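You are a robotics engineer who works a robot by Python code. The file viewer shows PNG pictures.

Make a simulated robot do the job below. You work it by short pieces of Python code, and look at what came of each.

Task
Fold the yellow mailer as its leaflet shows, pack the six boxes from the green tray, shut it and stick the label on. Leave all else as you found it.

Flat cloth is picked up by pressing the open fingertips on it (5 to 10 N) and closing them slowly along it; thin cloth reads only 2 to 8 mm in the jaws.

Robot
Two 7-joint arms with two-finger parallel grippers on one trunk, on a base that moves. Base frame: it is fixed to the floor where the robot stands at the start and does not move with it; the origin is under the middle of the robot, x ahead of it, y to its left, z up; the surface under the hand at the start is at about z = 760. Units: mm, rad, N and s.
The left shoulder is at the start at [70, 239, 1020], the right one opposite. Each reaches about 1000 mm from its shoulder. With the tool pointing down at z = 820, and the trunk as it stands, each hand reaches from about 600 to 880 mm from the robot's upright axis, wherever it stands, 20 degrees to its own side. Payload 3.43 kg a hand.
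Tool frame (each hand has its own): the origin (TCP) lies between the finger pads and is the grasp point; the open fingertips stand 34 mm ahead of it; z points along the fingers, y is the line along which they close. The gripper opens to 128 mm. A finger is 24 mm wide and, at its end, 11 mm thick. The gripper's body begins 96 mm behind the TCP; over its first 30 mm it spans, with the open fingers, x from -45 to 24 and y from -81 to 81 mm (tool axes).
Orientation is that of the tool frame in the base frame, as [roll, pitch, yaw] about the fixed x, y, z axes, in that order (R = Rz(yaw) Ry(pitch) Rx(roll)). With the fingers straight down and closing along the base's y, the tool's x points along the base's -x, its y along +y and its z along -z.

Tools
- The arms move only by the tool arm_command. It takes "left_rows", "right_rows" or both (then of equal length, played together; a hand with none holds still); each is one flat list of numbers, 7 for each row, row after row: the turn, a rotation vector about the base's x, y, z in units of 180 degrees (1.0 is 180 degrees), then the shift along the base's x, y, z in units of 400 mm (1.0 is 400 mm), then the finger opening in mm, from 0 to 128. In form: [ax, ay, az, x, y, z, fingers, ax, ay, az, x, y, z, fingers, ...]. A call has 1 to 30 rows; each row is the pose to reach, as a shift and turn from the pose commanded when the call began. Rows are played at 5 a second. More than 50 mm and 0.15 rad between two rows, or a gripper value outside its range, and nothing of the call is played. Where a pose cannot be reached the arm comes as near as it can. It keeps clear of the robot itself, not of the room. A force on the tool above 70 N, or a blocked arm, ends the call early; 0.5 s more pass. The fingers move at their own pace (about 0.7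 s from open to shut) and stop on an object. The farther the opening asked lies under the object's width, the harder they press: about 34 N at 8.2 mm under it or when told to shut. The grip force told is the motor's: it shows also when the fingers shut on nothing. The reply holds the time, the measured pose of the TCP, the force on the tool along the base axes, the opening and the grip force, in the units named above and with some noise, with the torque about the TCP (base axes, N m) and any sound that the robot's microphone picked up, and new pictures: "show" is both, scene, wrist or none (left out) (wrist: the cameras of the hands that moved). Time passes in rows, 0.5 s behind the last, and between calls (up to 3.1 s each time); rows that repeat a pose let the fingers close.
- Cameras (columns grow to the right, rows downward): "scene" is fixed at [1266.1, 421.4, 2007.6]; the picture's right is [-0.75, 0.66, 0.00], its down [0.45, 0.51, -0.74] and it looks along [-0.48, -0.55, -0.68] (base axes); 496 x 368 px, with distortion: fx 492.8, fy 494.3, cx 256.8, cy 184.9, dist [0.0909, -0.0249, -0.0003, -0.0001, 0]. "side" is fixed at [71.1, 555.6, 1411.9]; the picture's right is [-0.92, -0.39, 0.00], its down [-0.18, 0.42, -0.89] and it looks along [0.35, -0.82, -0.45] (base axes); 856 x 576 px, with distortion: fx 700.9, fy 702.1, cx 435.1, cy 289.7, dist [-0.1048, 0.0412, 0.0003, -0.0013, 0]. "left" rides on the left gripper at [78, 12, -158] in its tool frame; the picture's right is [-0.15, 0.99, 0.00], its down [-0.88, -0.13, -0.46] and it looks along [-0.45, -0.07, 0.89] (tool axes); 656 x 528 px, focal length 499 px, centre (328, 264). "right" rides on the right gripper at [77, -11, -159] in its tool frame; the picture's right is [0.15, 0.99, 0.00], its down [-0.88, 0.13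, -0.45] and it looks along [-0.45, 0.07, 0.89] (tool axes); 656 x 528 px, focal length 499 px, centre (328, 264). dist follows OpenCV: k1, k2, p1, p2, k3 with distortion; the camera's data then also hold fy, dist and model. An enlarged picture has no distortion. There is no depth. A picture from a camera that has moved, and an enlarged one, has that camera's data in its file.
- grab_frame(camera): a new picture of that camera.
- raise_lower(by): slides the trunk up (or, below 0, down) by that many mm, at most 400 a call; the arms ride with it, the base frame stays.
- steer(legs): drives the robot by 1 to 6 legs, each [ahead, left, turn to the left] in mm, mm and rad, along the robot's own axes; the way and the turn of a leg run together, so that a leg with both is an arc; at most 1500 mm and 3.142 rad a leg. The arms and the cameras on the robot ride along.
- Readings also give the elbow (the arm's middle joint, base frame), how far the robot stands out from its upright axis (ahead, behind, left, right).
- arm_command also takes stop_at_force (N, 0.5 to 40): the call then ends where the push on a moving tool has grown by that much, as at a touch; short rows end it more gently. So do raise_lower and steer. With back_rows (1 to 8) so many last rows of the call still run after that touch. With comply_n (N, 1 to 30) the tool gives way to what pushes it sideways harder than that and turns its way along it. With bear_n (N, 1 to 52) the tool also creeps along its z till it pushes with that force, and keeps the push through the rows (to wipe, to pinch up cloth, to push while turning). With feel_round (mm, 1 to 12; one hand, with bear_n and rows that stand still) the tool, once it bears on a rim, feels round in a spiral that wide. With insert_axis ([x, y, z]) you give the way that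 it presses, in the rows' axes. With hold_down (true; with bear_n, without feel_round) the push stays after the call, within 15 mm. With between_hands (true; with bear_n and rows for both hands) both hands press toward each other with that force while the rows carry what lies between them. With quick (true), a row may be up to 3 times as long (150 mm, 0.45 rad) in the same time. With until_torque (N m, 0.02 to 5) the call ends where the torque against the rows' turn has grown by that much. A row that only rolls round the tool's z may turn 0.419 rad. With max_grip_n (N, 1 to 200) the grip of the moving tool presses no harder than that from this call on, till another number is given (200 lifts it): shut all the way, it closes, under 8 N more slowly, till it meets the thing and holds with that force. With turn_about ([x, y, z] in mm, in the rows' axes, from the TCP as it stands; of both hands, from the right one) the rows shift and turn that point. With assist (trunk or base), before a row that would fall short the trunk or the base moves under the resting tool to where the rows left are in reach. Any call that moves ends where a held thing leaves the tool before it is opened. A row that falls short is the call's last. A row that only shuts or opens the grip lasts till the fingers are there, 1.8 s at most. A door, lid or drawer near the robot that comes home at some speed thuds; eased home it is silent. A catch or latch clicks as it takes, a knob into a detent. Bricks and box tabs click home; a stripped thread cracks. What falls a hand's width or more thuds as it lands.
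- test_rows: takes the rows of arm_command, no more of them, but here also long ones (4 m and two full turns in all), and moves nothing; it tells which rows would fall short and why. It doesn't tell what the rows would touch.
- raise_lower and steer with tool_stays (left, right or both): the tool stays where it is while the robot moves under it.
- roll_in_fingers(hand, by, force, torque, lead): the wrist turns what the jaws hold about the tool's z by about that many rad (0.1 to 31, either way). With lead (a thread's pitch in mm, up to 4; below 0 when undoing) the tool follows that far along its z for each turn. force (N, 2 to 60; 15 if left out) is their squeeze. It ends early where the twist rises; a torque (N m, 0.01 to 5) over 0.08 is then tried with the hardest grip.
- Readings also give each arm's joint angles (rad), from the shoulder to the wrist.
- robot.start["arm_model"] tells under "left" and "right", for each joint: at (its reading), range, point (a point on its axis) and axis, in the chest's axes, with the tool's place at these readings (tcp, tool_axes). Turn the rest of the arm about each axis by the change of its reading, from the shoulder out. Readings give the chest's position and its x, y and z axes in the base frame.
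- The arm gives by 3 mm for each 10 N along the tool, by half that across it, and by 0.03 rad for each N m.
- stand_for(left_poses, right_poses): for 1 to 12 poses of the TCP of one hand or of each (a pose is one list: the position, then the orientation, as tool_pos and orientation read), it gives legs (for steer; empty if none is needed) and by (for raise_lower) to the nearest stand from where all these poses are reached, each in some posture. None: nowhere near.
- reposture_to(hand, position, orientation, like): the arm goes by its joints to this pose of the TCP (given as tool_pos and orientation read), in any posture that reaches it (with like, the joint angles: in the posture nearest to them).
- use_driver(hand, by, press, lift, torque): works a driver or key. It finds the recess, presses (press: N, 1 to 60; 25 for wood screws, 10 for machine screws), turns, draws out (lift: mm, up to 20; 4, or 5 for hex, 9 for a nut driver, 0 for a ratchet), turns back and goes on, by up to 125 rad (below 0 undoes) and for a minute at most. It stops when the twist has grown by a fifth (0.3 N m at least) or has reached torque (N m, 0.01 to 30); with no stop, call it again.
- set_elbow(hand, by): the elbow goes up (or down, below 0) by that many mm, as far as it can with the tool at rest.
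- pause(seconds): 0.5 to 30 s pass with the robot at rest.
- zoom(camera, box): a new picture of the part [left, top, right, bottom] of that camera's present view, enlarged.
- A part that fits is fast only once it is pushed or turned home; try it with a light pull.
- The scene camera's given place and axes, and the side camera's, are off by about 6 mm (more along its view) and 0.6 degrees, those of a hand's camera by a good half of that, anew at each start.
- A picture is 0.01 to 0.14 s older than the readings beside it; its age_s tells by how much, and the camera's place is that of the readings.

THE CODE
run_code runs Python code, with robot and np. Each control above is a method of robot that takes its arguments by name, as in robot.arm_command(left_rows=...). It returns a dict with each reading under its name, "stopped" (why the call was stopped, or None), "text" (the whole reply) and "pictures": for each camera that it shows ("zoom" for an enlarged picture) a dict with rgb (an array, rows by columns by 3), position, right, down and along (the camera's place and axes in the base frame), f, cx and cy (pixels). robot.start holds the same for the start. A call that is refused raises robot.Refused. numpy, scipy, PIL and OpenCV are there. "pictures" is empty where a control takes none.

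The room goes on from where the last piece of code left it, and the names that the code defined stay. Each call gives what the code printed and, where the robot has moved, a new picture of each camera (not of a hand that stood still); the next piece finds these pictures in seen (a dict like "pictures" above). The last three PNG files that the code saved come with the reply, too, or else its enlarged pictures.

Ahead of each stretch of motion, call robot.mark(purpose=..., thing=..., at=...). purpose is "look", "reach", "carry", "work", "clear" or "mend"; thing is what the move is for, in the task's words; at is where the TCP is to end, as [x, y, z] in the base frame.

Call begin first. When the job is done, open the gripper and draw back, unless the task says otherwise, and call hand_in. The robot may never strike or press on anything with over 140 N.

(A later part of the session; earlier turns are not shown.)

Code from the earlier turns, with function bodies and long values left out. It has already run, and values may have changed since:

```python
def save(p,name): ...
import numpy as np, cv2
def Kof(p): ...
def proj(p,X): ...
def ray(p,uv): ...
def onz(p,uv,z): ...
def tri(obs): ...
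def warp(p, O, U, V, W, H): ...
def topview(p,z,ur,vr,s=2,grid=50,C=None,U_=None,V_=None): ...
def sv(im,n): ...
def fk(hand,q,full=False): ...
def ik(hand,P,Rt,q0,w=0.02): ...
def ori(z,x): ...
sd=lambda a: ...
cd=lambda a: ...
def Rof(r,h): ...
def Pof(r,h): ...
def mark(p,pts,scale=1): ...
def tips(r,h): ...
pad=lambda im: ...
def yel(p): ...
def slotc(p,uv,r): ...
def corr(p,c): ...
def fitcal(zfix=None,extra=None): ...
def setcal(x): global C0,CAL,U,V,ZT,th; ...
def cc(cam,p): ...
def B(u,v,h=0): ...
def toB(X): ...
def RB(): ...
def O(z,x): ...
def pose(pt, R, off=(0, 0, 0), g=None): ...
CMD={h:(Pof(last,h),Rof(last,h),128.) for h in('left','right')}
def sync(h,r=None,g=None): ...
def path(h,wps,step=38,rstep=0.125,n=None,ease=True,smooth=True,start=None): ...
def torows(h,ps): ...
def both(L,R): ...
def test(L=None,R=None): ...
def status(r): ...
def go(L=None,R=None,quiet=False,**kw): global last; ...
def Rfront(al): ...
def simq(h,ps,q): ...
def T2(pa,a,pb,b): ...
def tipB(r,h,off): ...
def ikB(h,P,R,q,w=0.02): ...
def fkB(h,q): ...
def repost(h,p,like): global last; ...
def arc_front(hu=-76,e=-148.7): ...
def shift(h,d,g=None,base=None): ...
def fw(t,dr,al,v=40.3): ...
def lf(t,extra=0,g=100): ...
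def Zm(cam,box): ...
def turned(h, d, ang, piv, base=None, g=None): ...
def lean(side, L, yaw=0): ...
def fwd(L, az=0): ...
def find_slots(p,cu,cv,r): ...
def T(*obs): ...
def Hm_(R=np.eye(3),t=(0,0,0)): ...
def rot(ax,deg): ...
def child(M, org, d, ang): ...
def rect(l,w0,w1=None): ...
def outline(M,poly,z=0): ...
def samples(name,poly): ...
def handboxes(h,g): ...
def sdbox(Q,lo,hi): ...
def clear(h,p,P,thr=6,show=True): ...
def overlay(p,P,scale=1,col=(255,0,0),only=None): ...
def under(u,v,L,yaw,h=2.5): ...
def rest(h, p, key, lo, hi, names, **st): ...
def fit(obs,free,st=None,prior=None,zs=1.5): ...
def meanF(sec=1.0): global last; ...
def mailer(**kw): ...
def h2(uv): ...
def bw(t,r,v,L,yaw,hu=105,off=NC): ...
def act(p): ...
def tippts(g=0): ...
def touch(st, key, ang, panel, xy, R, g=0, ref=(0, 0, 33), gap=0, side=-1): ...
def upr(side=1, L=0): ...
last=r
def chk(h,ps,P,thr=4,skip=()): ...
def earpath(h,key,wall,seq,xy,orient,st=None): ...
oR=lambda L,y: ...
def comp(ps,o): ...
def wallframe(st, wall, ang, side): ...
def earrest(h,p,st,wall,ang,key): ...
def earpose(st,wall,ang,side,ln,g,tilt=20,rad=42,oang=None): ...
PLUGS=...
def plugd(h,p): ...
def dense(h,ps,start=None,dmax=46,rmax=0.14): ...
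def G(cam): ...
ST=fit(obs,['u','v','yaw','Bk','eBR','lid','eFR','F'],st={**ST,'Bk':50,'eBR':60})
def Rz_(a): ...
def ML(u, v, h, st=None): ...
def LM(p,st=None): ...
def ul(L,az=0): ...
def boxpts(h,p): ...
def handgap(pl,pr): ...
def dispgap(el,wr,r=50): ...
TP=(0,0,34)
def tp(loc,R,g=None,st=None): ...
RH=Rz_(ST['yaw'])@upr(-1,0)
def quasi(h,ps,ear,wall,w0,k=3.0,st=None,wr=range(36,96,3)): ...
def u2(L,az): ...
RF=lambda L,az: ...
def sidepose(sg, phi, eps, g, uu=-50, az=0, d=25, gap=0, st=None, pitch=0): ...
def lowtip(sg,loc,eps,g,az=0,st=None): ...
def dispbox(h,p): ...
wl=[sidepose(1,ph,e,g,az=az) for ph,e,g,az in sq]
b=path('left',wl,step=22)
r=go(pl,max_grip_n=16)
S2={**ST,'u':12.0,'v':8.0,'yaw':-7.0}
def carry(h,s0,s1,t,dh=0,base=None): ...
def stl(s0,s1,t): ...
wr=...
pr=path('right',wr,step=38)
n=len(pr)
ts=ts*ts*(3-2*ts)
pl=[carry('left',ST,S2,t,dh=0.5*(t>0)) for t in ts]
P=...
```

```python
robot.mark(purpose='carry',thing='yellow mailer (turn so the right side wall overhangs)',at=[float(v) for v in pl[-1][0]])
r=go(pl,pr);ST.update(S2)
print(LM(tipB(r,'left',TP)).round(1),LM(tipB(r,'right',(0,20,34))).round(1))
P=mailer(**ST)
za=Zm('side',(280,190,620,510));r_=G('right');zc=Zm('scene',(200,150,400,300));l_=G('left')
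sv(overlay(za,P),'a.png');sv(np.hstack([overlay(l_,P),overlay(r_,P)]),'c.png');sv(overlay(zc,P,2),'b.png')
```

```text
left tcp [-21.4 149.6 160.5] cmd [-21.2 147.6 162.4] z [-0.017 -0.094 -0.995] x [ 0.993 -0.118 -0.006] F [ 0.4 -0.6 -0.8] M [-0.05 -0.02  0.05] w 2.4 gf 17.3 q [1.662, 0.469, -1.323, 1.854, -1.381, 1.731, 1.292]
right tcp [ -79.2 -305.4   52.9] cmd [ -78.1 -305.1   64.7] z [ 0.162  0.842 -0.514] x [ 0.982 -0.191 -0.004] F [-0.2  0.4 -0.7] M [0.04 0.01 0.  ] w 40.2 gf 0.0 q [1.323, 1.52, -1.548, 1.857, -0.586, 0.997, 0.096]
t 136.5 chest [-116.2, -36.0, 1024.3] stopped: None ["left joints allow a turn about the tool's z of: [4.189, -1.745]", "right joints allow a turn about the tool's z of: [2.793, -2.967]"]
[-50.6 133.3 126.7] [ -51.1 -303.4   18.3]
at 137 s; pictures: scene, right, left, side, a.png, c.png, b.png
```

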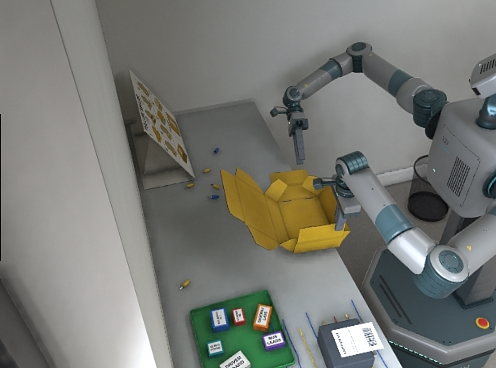

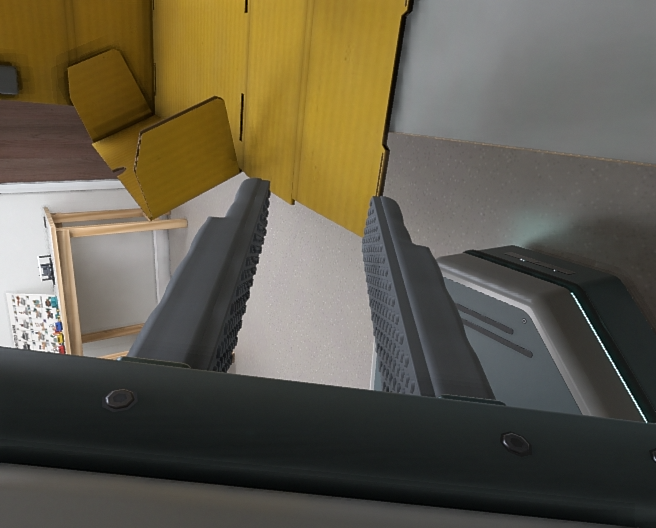

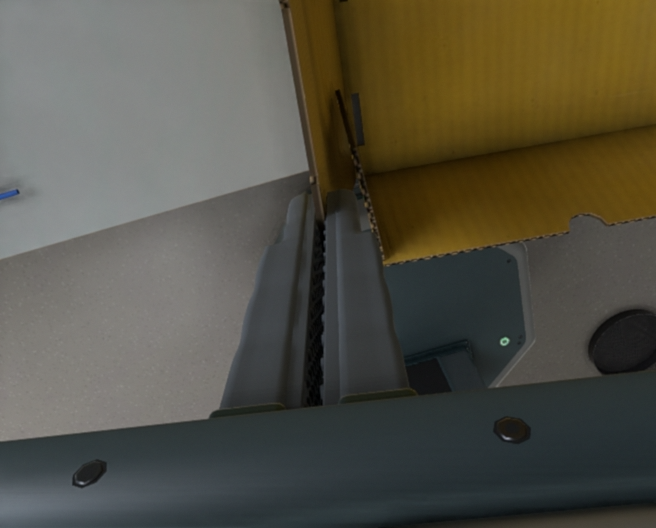

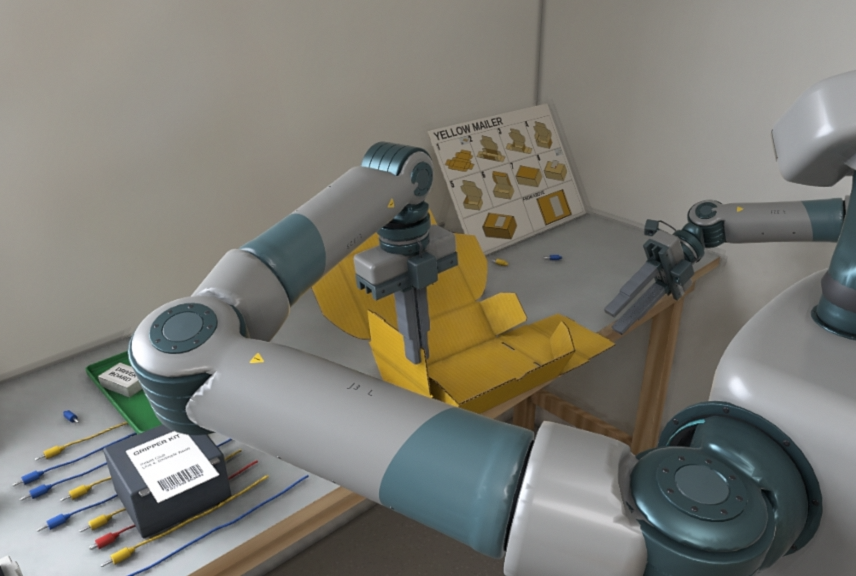

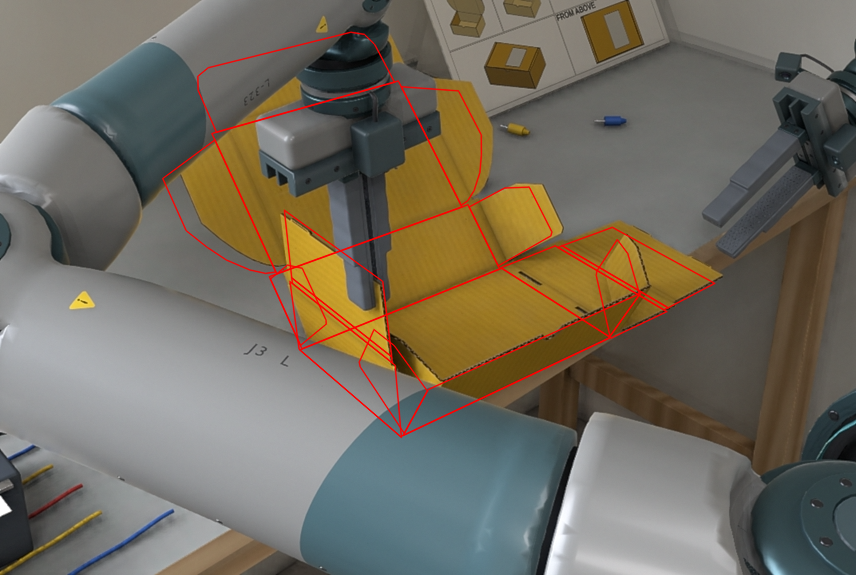

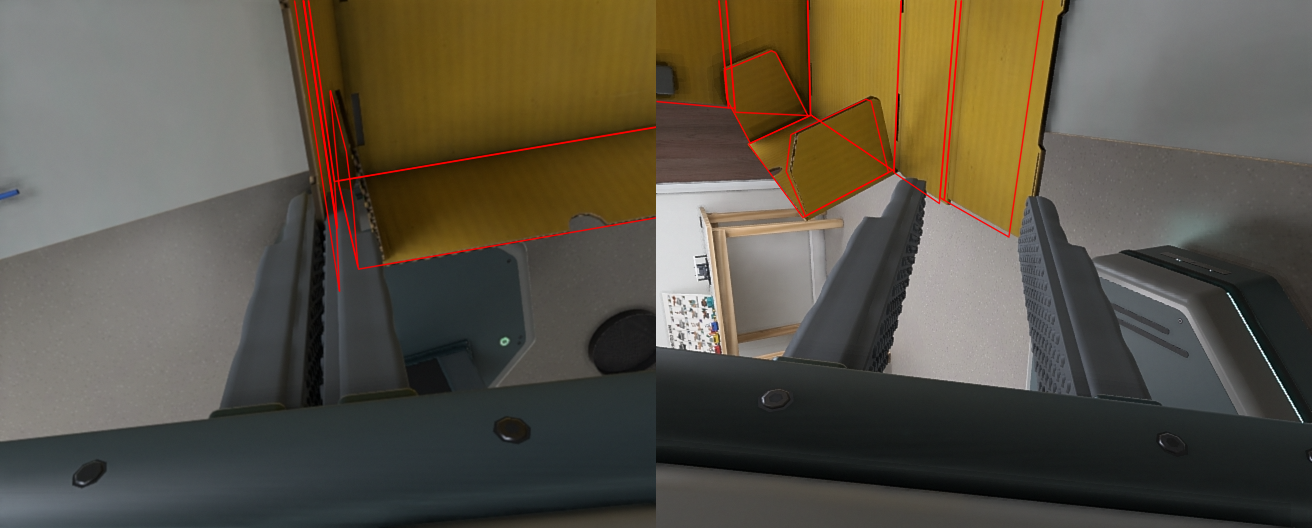

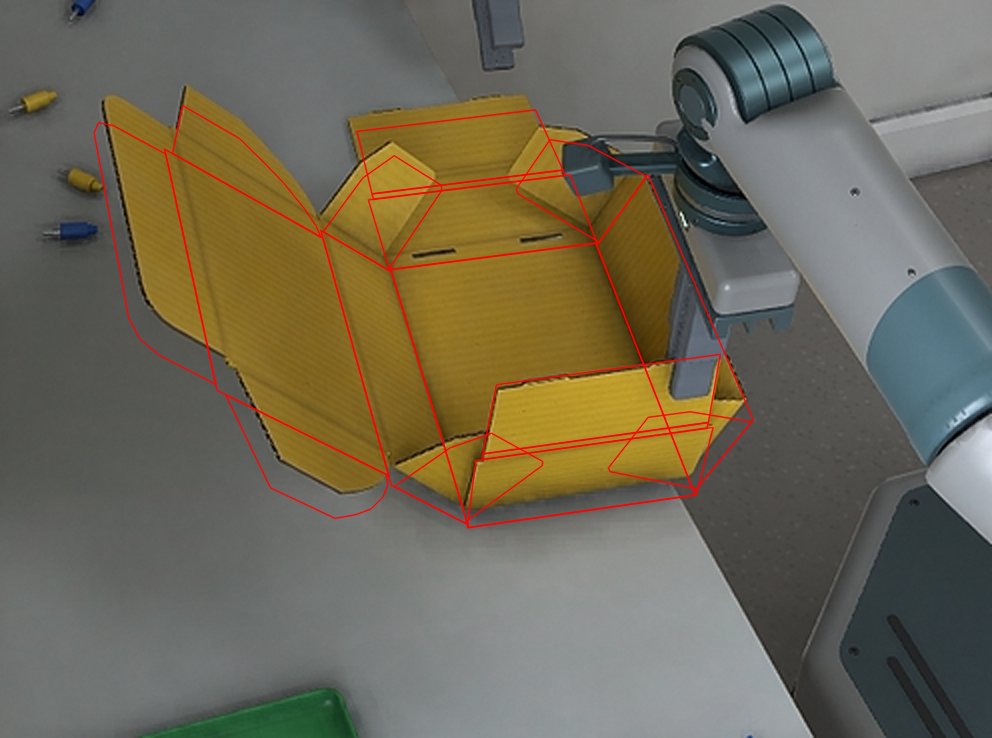

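```python
sync('left');sync('right')
ST.update(v=-2,Bk=46)
RV=Rz_(ST['yaw'])@upr(1,0)
w=[shift('left',(0,6,12),g=22),shift('left',(4,4,40),g=22),tp((-15,85,150),RV,6),tp((0,45,80),RV,0),tp((0,42,13),RV,0)]
pl=path('left',w,step=34);pl[0]=(pl[0][0],pl[0][1],22)
print(len(pl),chk('left',pl[3:],mailer(**{**ST,'oL':60}),8))
robot.mark(purpose='reach',thing='mailer base (hold down)',at=[float(v) for v in pl[-1][0]])
r=go(pl,max_grip_n=200)
ST.update(oL=50,eFL=82,eBL=72)
P=mailer(**ST)
za=Zm('side',(280,190,620,510));r_=G('right');zc=Zm('scene',(200,150,400,300));l_=G('left')
sv(overlay(za,P),'a.png');sv(np.hstack([overlay(l_,P),overlay(r_,P)]),'c.png');sv(overlay(zc,P,2),'b.png')
```

```text
10 []
left tcp [18.3 43.7 69.4] cmd [17.1 39.7 47. ] z [ 0.019  0.035 -0.999] x [ 0.992 -0.127  0.014] F [-1.1 15.6 44.7] M [ 1.07 -0.15 -0.16] w 2.4 gf 34.0 q [1.632, 0.169, -1.541, 1.581, -1.534, 1.642, 1.278]
right tcp [ -81.  -306.4   56.1] cmd [ -79.2 -305.4   52.9] z [ 0.163  0.844 -0.512] x [ 0.982 -0.19  -0.001] F [-1.1 -5.   1.1] M [0.13 0.   0.04] w 39.5 gf 0.0 q [1.323, 1.518, -1.546, 1.848, -0.579, 1.004, 0.091]
t 139.1 chest [-120.3, -34.9, 1022.7] stopped: None ["left joints allow a turn about the tool's z of: [4.189, -1.745]"]
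at 139 s; pictures: scene, left, side, a.png, c.png, b.png
```

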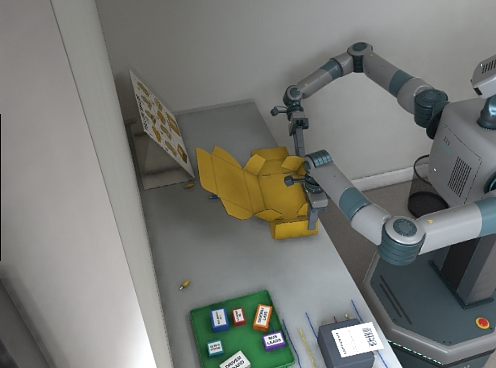

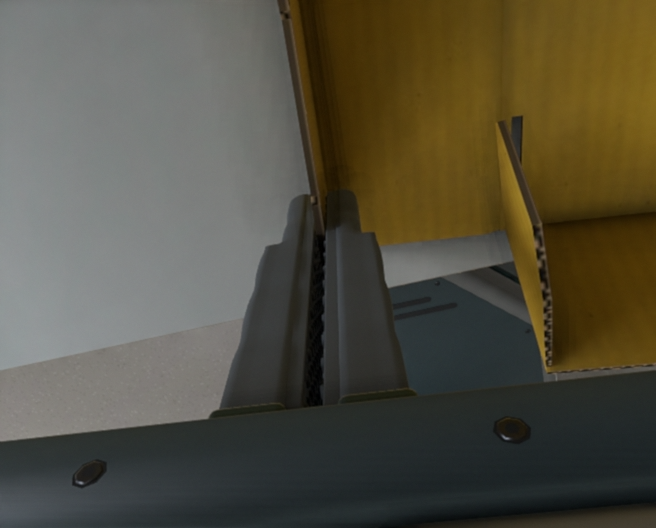

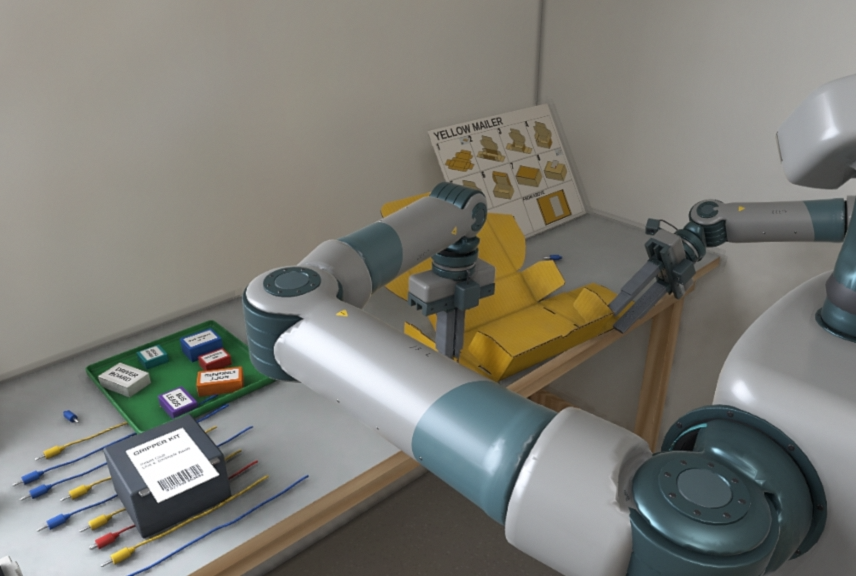

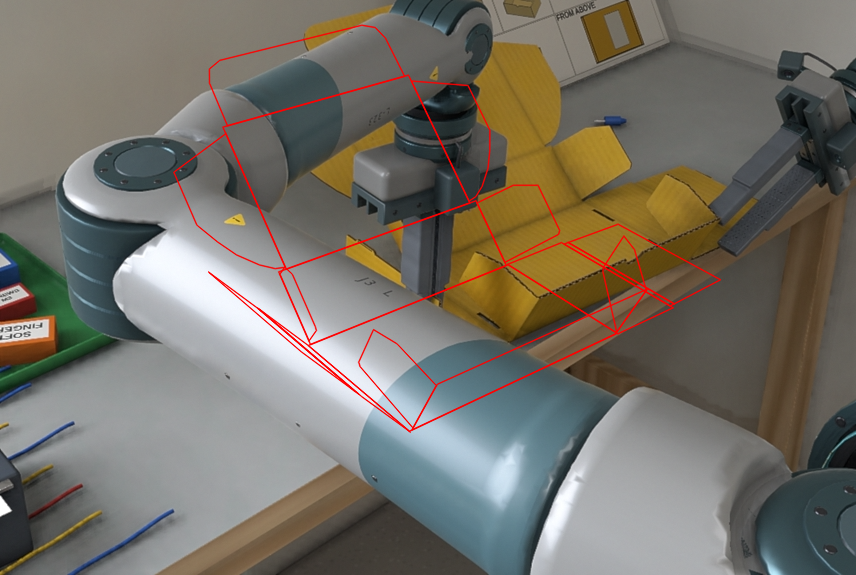

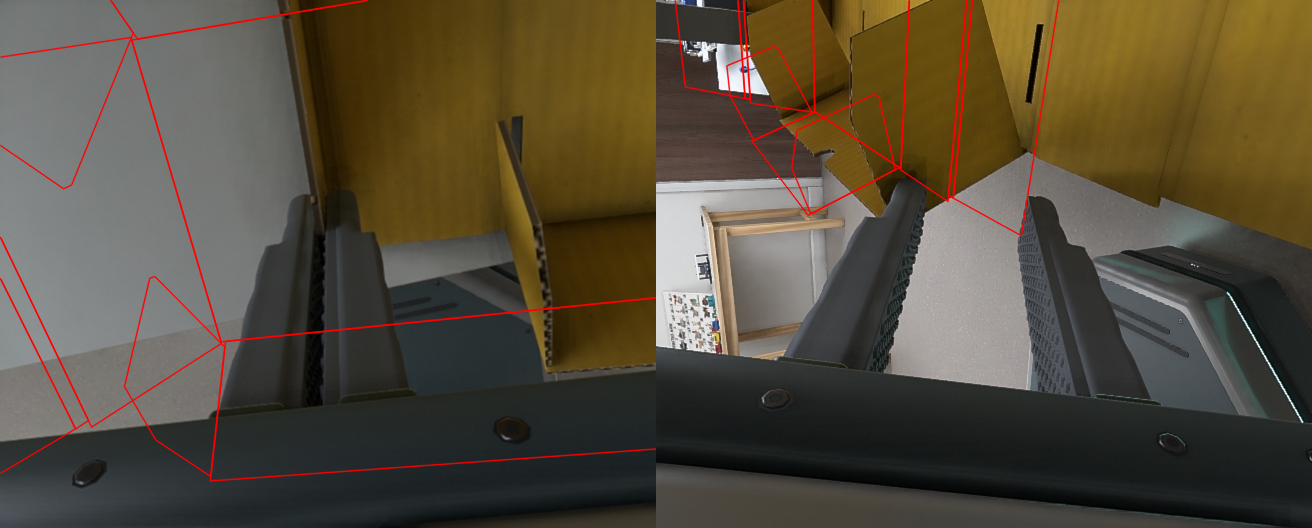

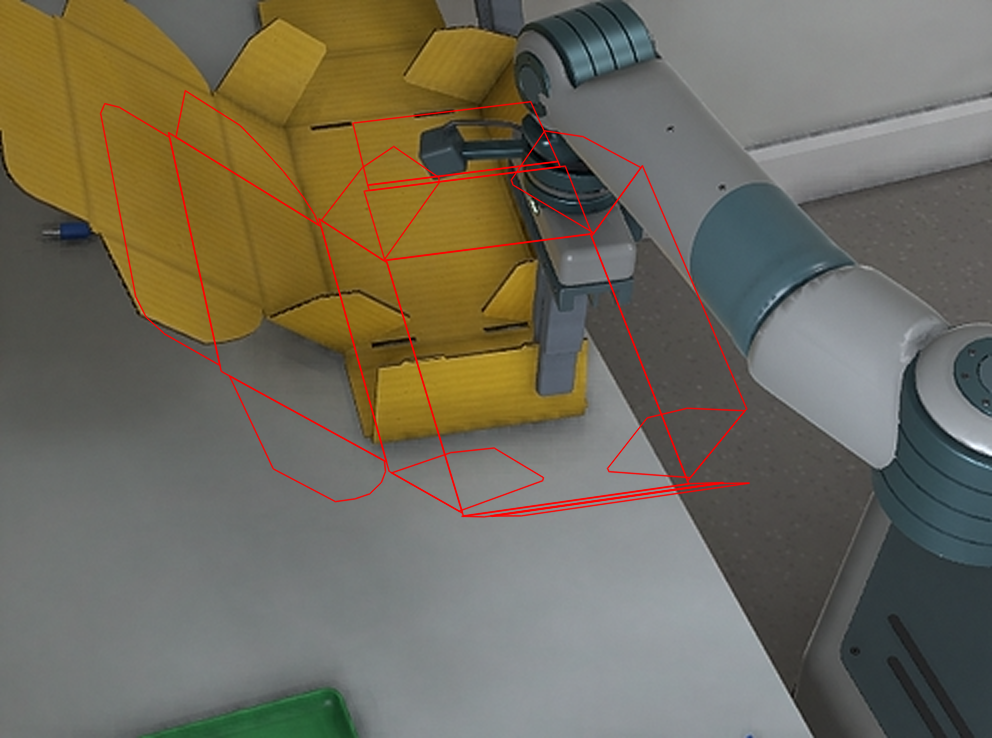

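```python
za=Zm('side',(360,190,660,410));zc=Zm('scene',(170,120,350,255));r_=G('right');l_=G('left')
S3={**ST,'u':45,'v':-160,'oL':0,'s1L':45,'s2L':45}
P=mailer(**S3)
sv(overlay(za,P),'a.png');sv(overlay(zc,P,2),'b.png');sv(np.hstack([overlay(l_,P),overlay(r_,P)]),'c.png')
```

```text
at 139 s; pictures: a.png, b.png, c.png
```

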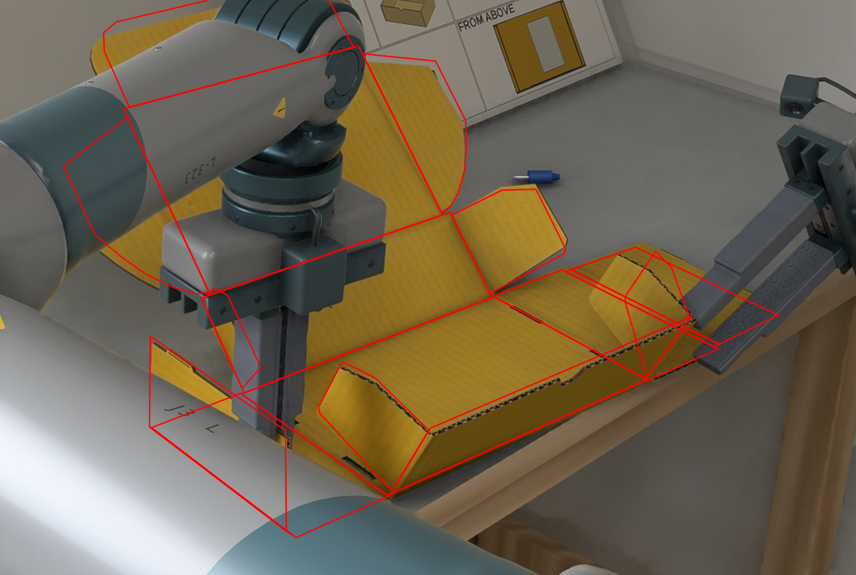

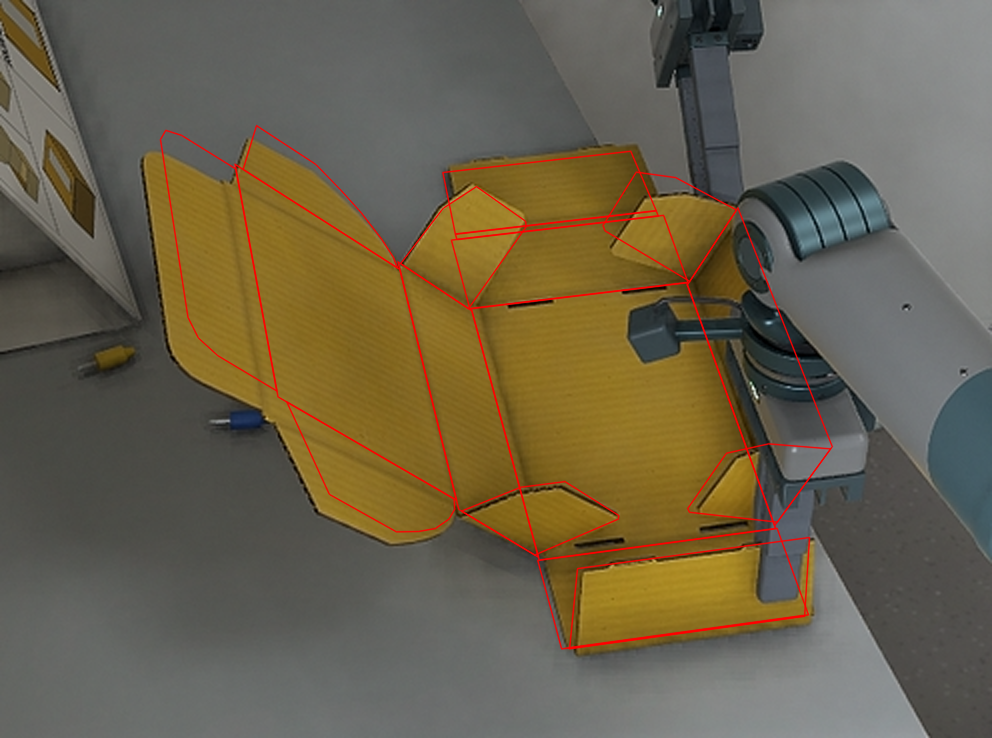

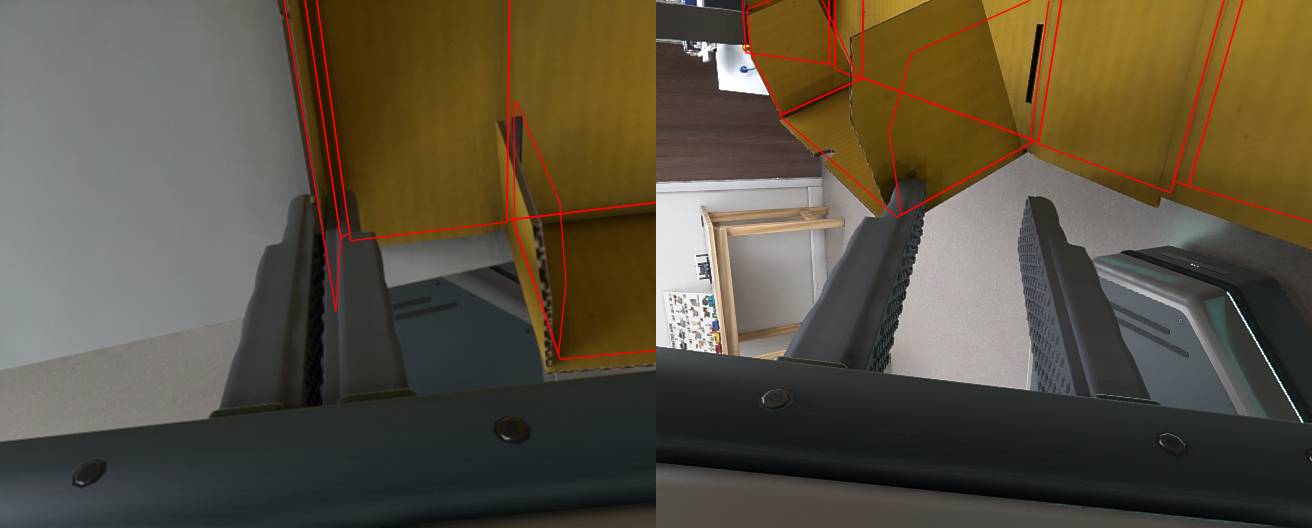

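```python
hh=lambda x,y:(x/2-.25,y/2-.25)
S3=fit([(zc,'base',(40.4,-114.45),hh(531,303)),(zc,'base',(-40.4,-114.45),hh(644,290)),(zc,'base',(40.4,114.45),hh(599,542)),(zc,'base',(-40.4,114.45),hh(723,526)),(r_,'base',(-40.4,-114.45),(378,63)),(za,'base',(-40.4,114.45),(359,468)),(za,'base',(40.4,-114.45),(526,314))],['u','v','yaw'],S3)
c_=G('scene');z2=Zm('scene',(150,130,270,220));im=np.asarray(z2['rgb']).astype(np.uint8).copy()
for q in PLUGS: cv2.drawMarker(im,tuple(int(v) for v in proj(z2,B(*q))),(255,0,0),cv2.MARKER_CROSS,9,1)
sv(cv2.resize(im,None,fx=2,fy=2),'a.png');print(LM(tipB(last,'left',TP),S3).round(1))
```

```text
{'u': 41.1, 'v': -159.5, 'yaw': -7.3} res [1.6 1.1 0.6 0.3 2.3 1.3 2.6]
[-47.9 200.   35.4]
at 139 s; pictures: a.png
```

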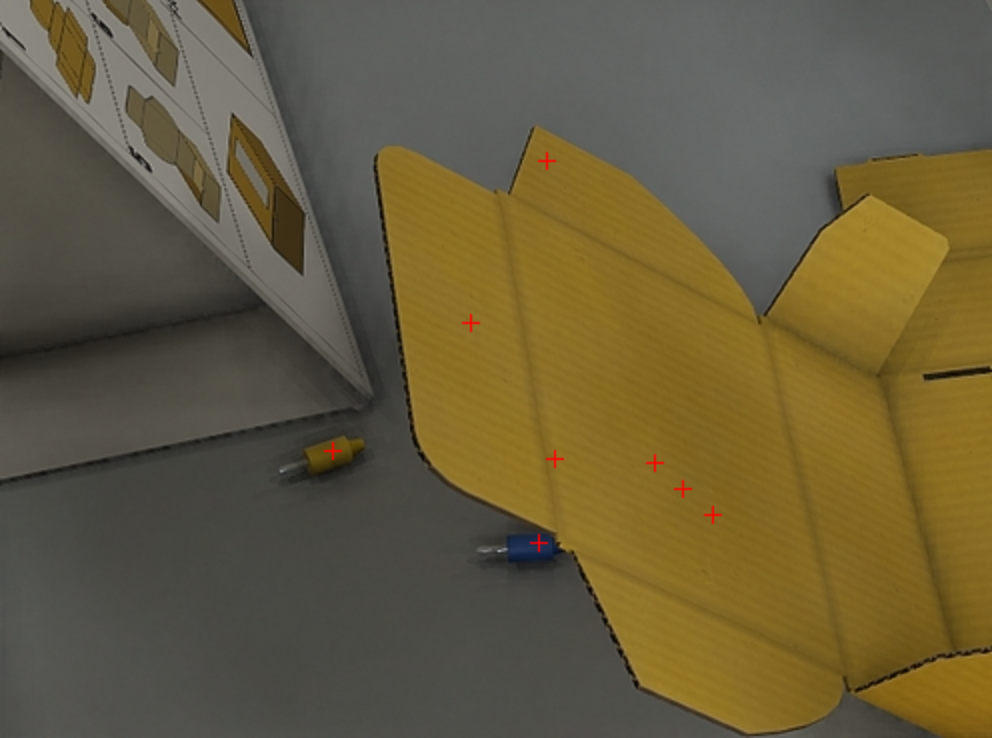

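```python
S2={**S3,'u':12.0,'v':8.0,'yaw':-7.0}
w=[shift('left',(0,8,30)),tp((-48,120,62),RV,0,S2),tp((-48,189,72),RV,0,S2)]
pl=path('left',w,step=32)
robot.mark(purpose='mend',thing='yellow mailer (draw back into place)',at=[float(v) for v in pl[-1][0]])
r=go(pl+[(pl[-1][0],pl[-1][1],26)])
ST.update(S2);ST.update(oL=30,s1L=25,s2L=25)
P=mailer(**ST)
za=Zm('side',(280,190,620,510));r_=G('right');zc=Zm('scene',(200,150,400,300));l_=G('left')
sv(overlay(za,P),'a.png');sv(np.hstack([overlay(l_,P),overlay(r_,P)]),'c.png');sv(overlay(zc,P,2),'b.png')
```

```text
left tcp [-13.9 200.4 108.1] cmd [-12.6 201.4 106. ] z [ 0.002  0.008 -1.   ] x [ 0.992 -0.128  0.001] F [-0.4 -0.6  0.7] M [-0.02 -0.01 -0.02] w 26.4 gf 0.0 q [1.679, 0.553, -1.485, 1.902, -1.445, 1.681, 1.222]
right tcp [ -78.  -305.7   54.9] cmd [ -79.2 -305.4   52.9] z [ 0.162  0.843 -0.513] x [ 0.982 -0.19  -0.002] F [-0.6 -0.1 -0.4] M [-0.02  0.05 -0.01] w 39.9 gf 0.0 q [1.325, 1.52, -1.545, 1.859, -0.586, 1.0, 0.099]
t 141.2 chest [-115.9, -36.5, 1022.5] stopped: None ["left joints allow a turn about the tool's z of: [4.189, -1.745]"]
at 141 s; pictures: scene, left, side, a.png, c.png, b.png
```

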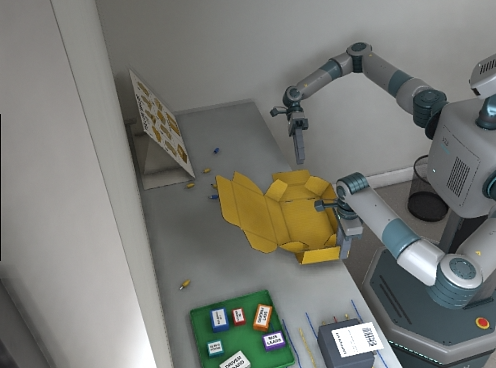

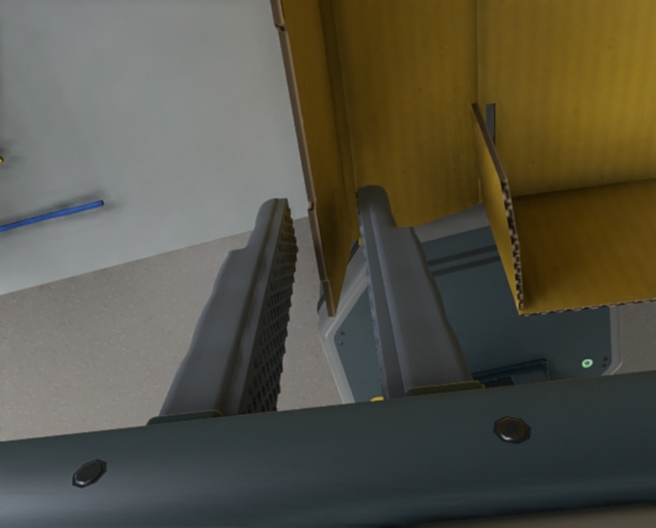

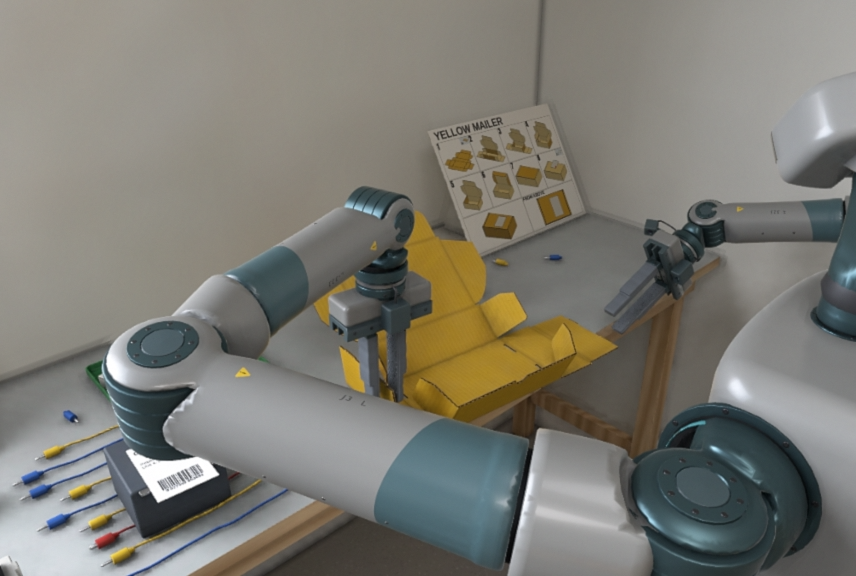

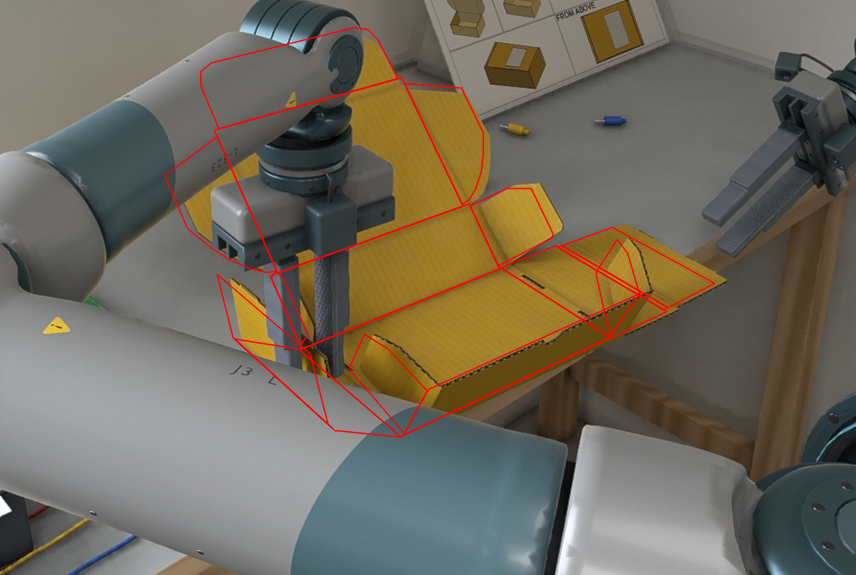

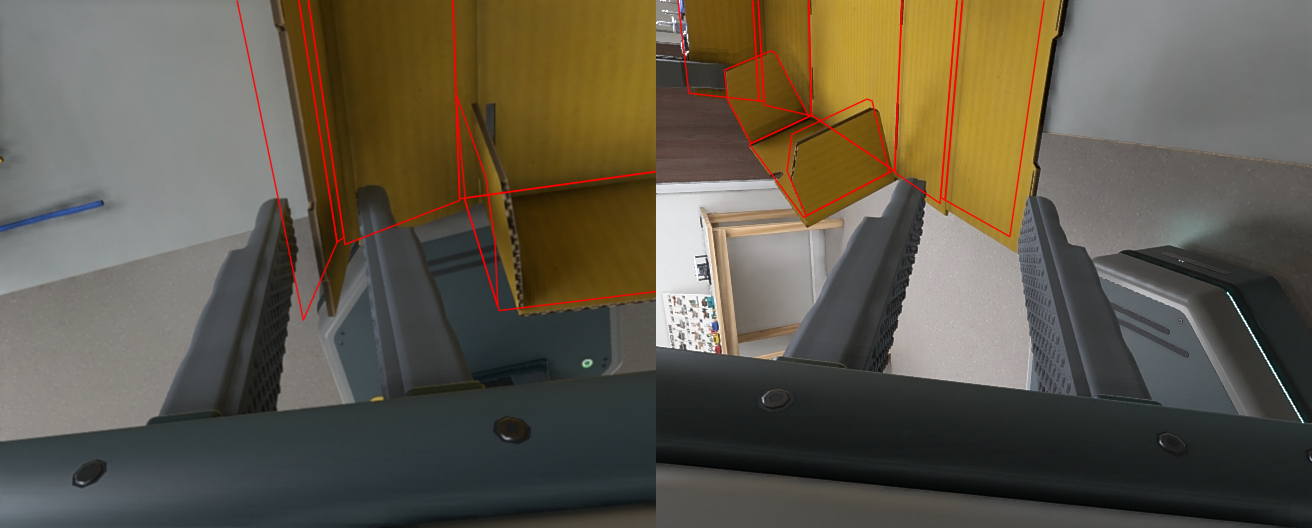

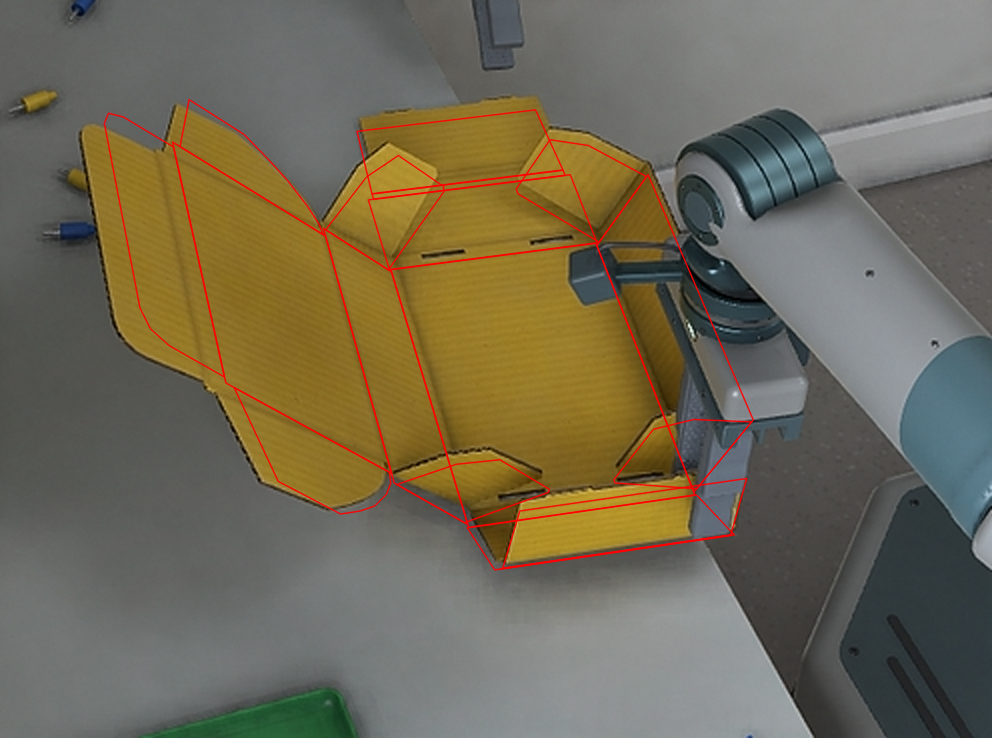

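```python
ST.update(fit([(zc,'base',(40.4,-114.45),hh(443,254)),(zc,'base',(-40.4,-114.45),hh(552,240)),(zc,'base',(40.4,114.45),hh(520,494)),(zc,'base',(-40.4,114.45),hh(640,478)),(za,'base',(40.4,-114.45),(533,282)),
 (l_,'oL',(0,77.5),(485,203)),(l_,'iL',(70.5,70.5),(333,314),0),(zc,'iL',(70.5,-70.5),hh(521,498),0),(zc,'iL',(0,-73.5),hh(504,565),0),(zc,'dR',(64,120),hh(177,105),0),(zc,'eBR',(72,56),hh(388,145),0),(zc,'eBR',(71,5),hh(438,170),0),(zc,'Bk',(73,-118),hh(324,226),0),(zc,'eFR',(72,-56),hh(549,128),0),(zc,'eFR',(71,-5),hh(517,172),0),(zc,'F',(72.5,118),hh(648,162),0),(zc,'eBL',(72,-56),hh(494,450),0),(zc,'eBL',(71,-5),hh(541,473),0),(zc,'eFL',(72,56),hh(655,420),0),(zc,'eFL',(71,5),hh(616,467),0),(l_,'eFL',(71,5),(476,105),0),(l_,'eFL',(0,70.5),(521,310),0)],['u','v','yaw','oL','s1L','Bk','lid','F','eBR','eFR','eBL','eFL'],ST))
P=mailer(**ST)
sv(overlay(za,P),'a.png');sv(np.hstack([overlay(l_,P),overlay(r_,P)]),'c.png');sv(overlay(zc,P,2),'b.png')
```

```text
{'u': 6.2, 'v': -3.5, 'yaw': -7.0, 'oL': 23.5, 's1L': 34.1, 'Bk': 41.0, 'lid': -1.5, 'F': 64.3, 'eBR': 64.0, 'eFR': 59.4, 'eBL': 70.2, 'eFL': 79.3} res [0.5 0.8 1.6 0.6 0.4 1.5 1.5 2.3 1.1 1.6 1.8 1.3 5.  1.7 4.2 0.  3.3 2.3
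 1.1 2.1 0.9 1.4]
at 141 s; pictures: a.png, c.png, b.png
```

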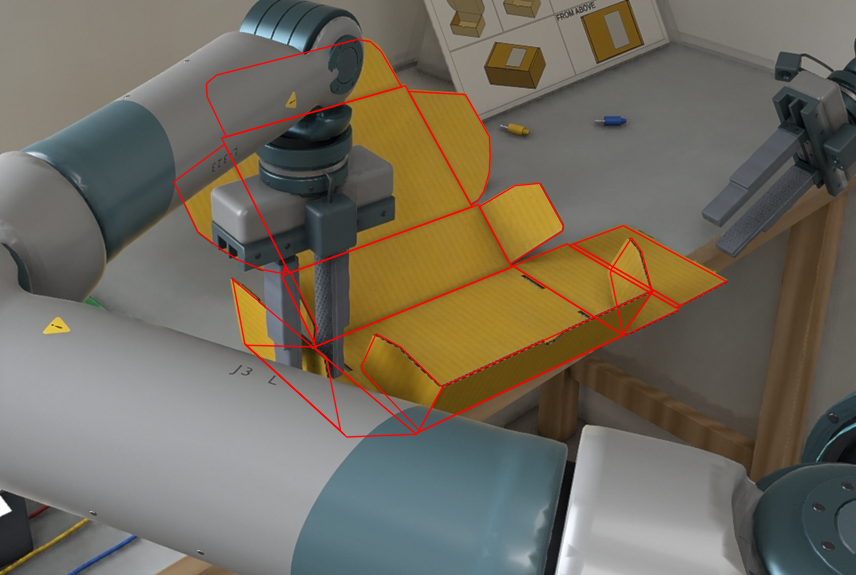

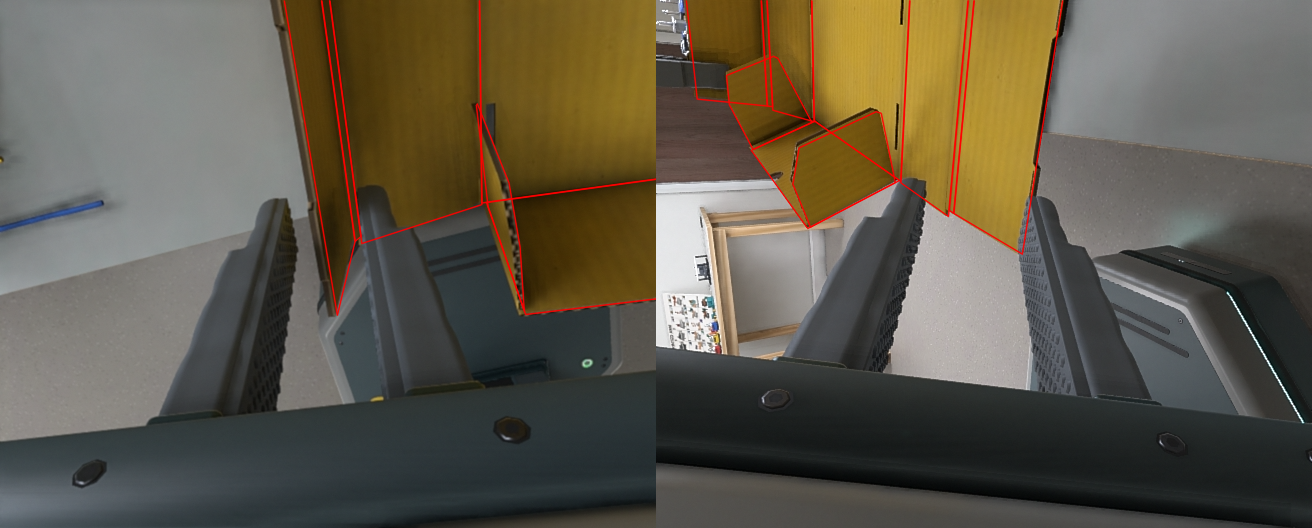

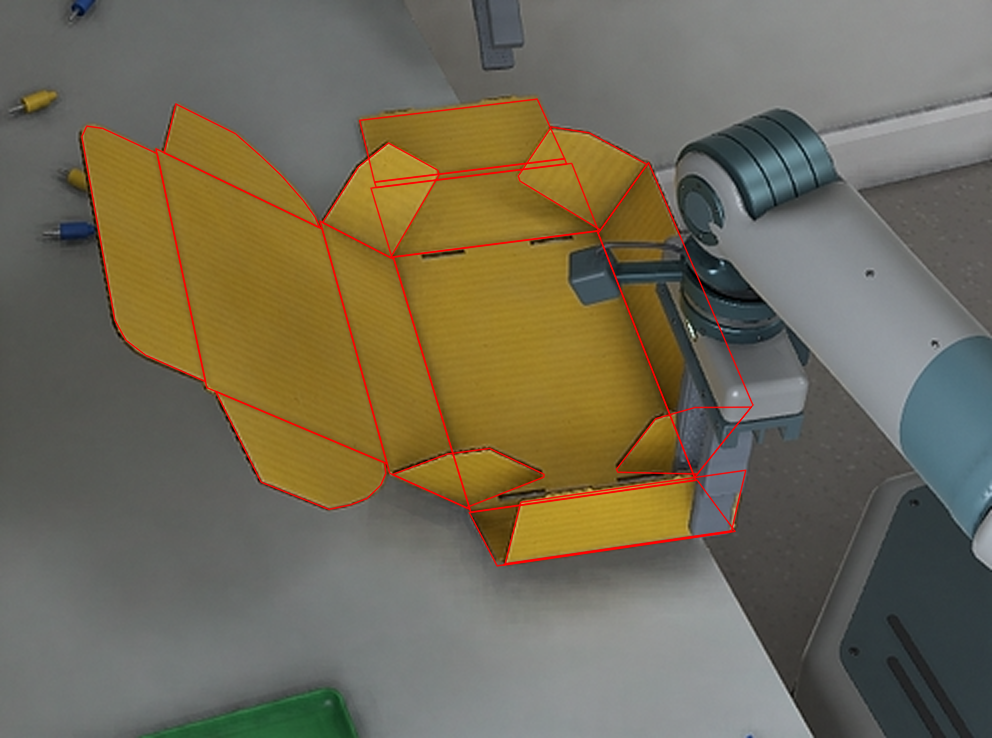

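```python
sync('left');sync('right');RV=Rz_(ST['yaw'])@upr(1,0)
w=[shift('left',(0,0,44),g=26),tp((-30,165,128),RV,26),tp((-5,80,108),RV,10),tp((0,45,60),RV,0),tp((0,42,11),RV,0)]
pl=path('left',w,step=32)
wa=[lowtip(-1,(-50,-296,2),30,40,4),lowtip(-1,(-50,-280,-13),30,40,4),sidepose(-1,0,30,40,az=4,gap=7)]
pr=path('right',wa,n=7);pr=[CMD['right']]*(len(pl)-7)+pr
P=mailer(**ST);print(len(pl),chk('left',pl,P,5),chk('right',pr,P,5))
robot.mark(purpose='reach',thing='mailer base and right side wall',at=[float(v) for v in pl[-1][0]])
r=go(pl,pr);print(LM(tipB(r,'left',TP)).round(1),LM(tipB(r,'right',(0,20,34))).round(1))
za=Zm('side',(280,190,620,510));r_=G('right');zc=Zm('scene',(200,150,400,300));l_=G('left')
sv(overlay(za,P),'a.png');sv(np.hstack([overlay(l_,P),overlay(r_,P)]),'c.png')
```

```text
11 [] []
left tcp [11.6 39.4 44.2] cmd [11.4 38.2 45. ] z [-0.003 -0.    -1.   ] x [ 0.993 -0.12  -0.003] F [-0.2 -0.3 -0.4] M [-0.01 -0.03  0.02] w 0.0 gf 26.9 q [1.607, 0.185, -1.569, 1.613, -1.534, 1.576, 1.3]
right tcp [ -76.  -262.5   15.8] cmd [ -76.4 -265.7   14.8] z [ 0.161  0.851 -0.501] x [ 0.982 -0.188 -0.004] F [-0.6 -0.4  0.5] M [ 0.    0.   -0.01] w 39.9 gf 0.0 q [1.293, 1.459, -1.628, 1.906, -0.579, 0.848, 0.049]
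t 143.9 chest [-116.0, -36.7, 1023.9] stopped: None ["left joints allow a turn about the tool's z of: [4.189, -1.745]", "right joints allow a turn about the tool's z of: [2.967, -3.142]"]
[-0.  43.3 10.2] [ -48.7 -247.7  -18.5]
at 144 s; pictures: scene, right, left, side, a.png, c.png
```

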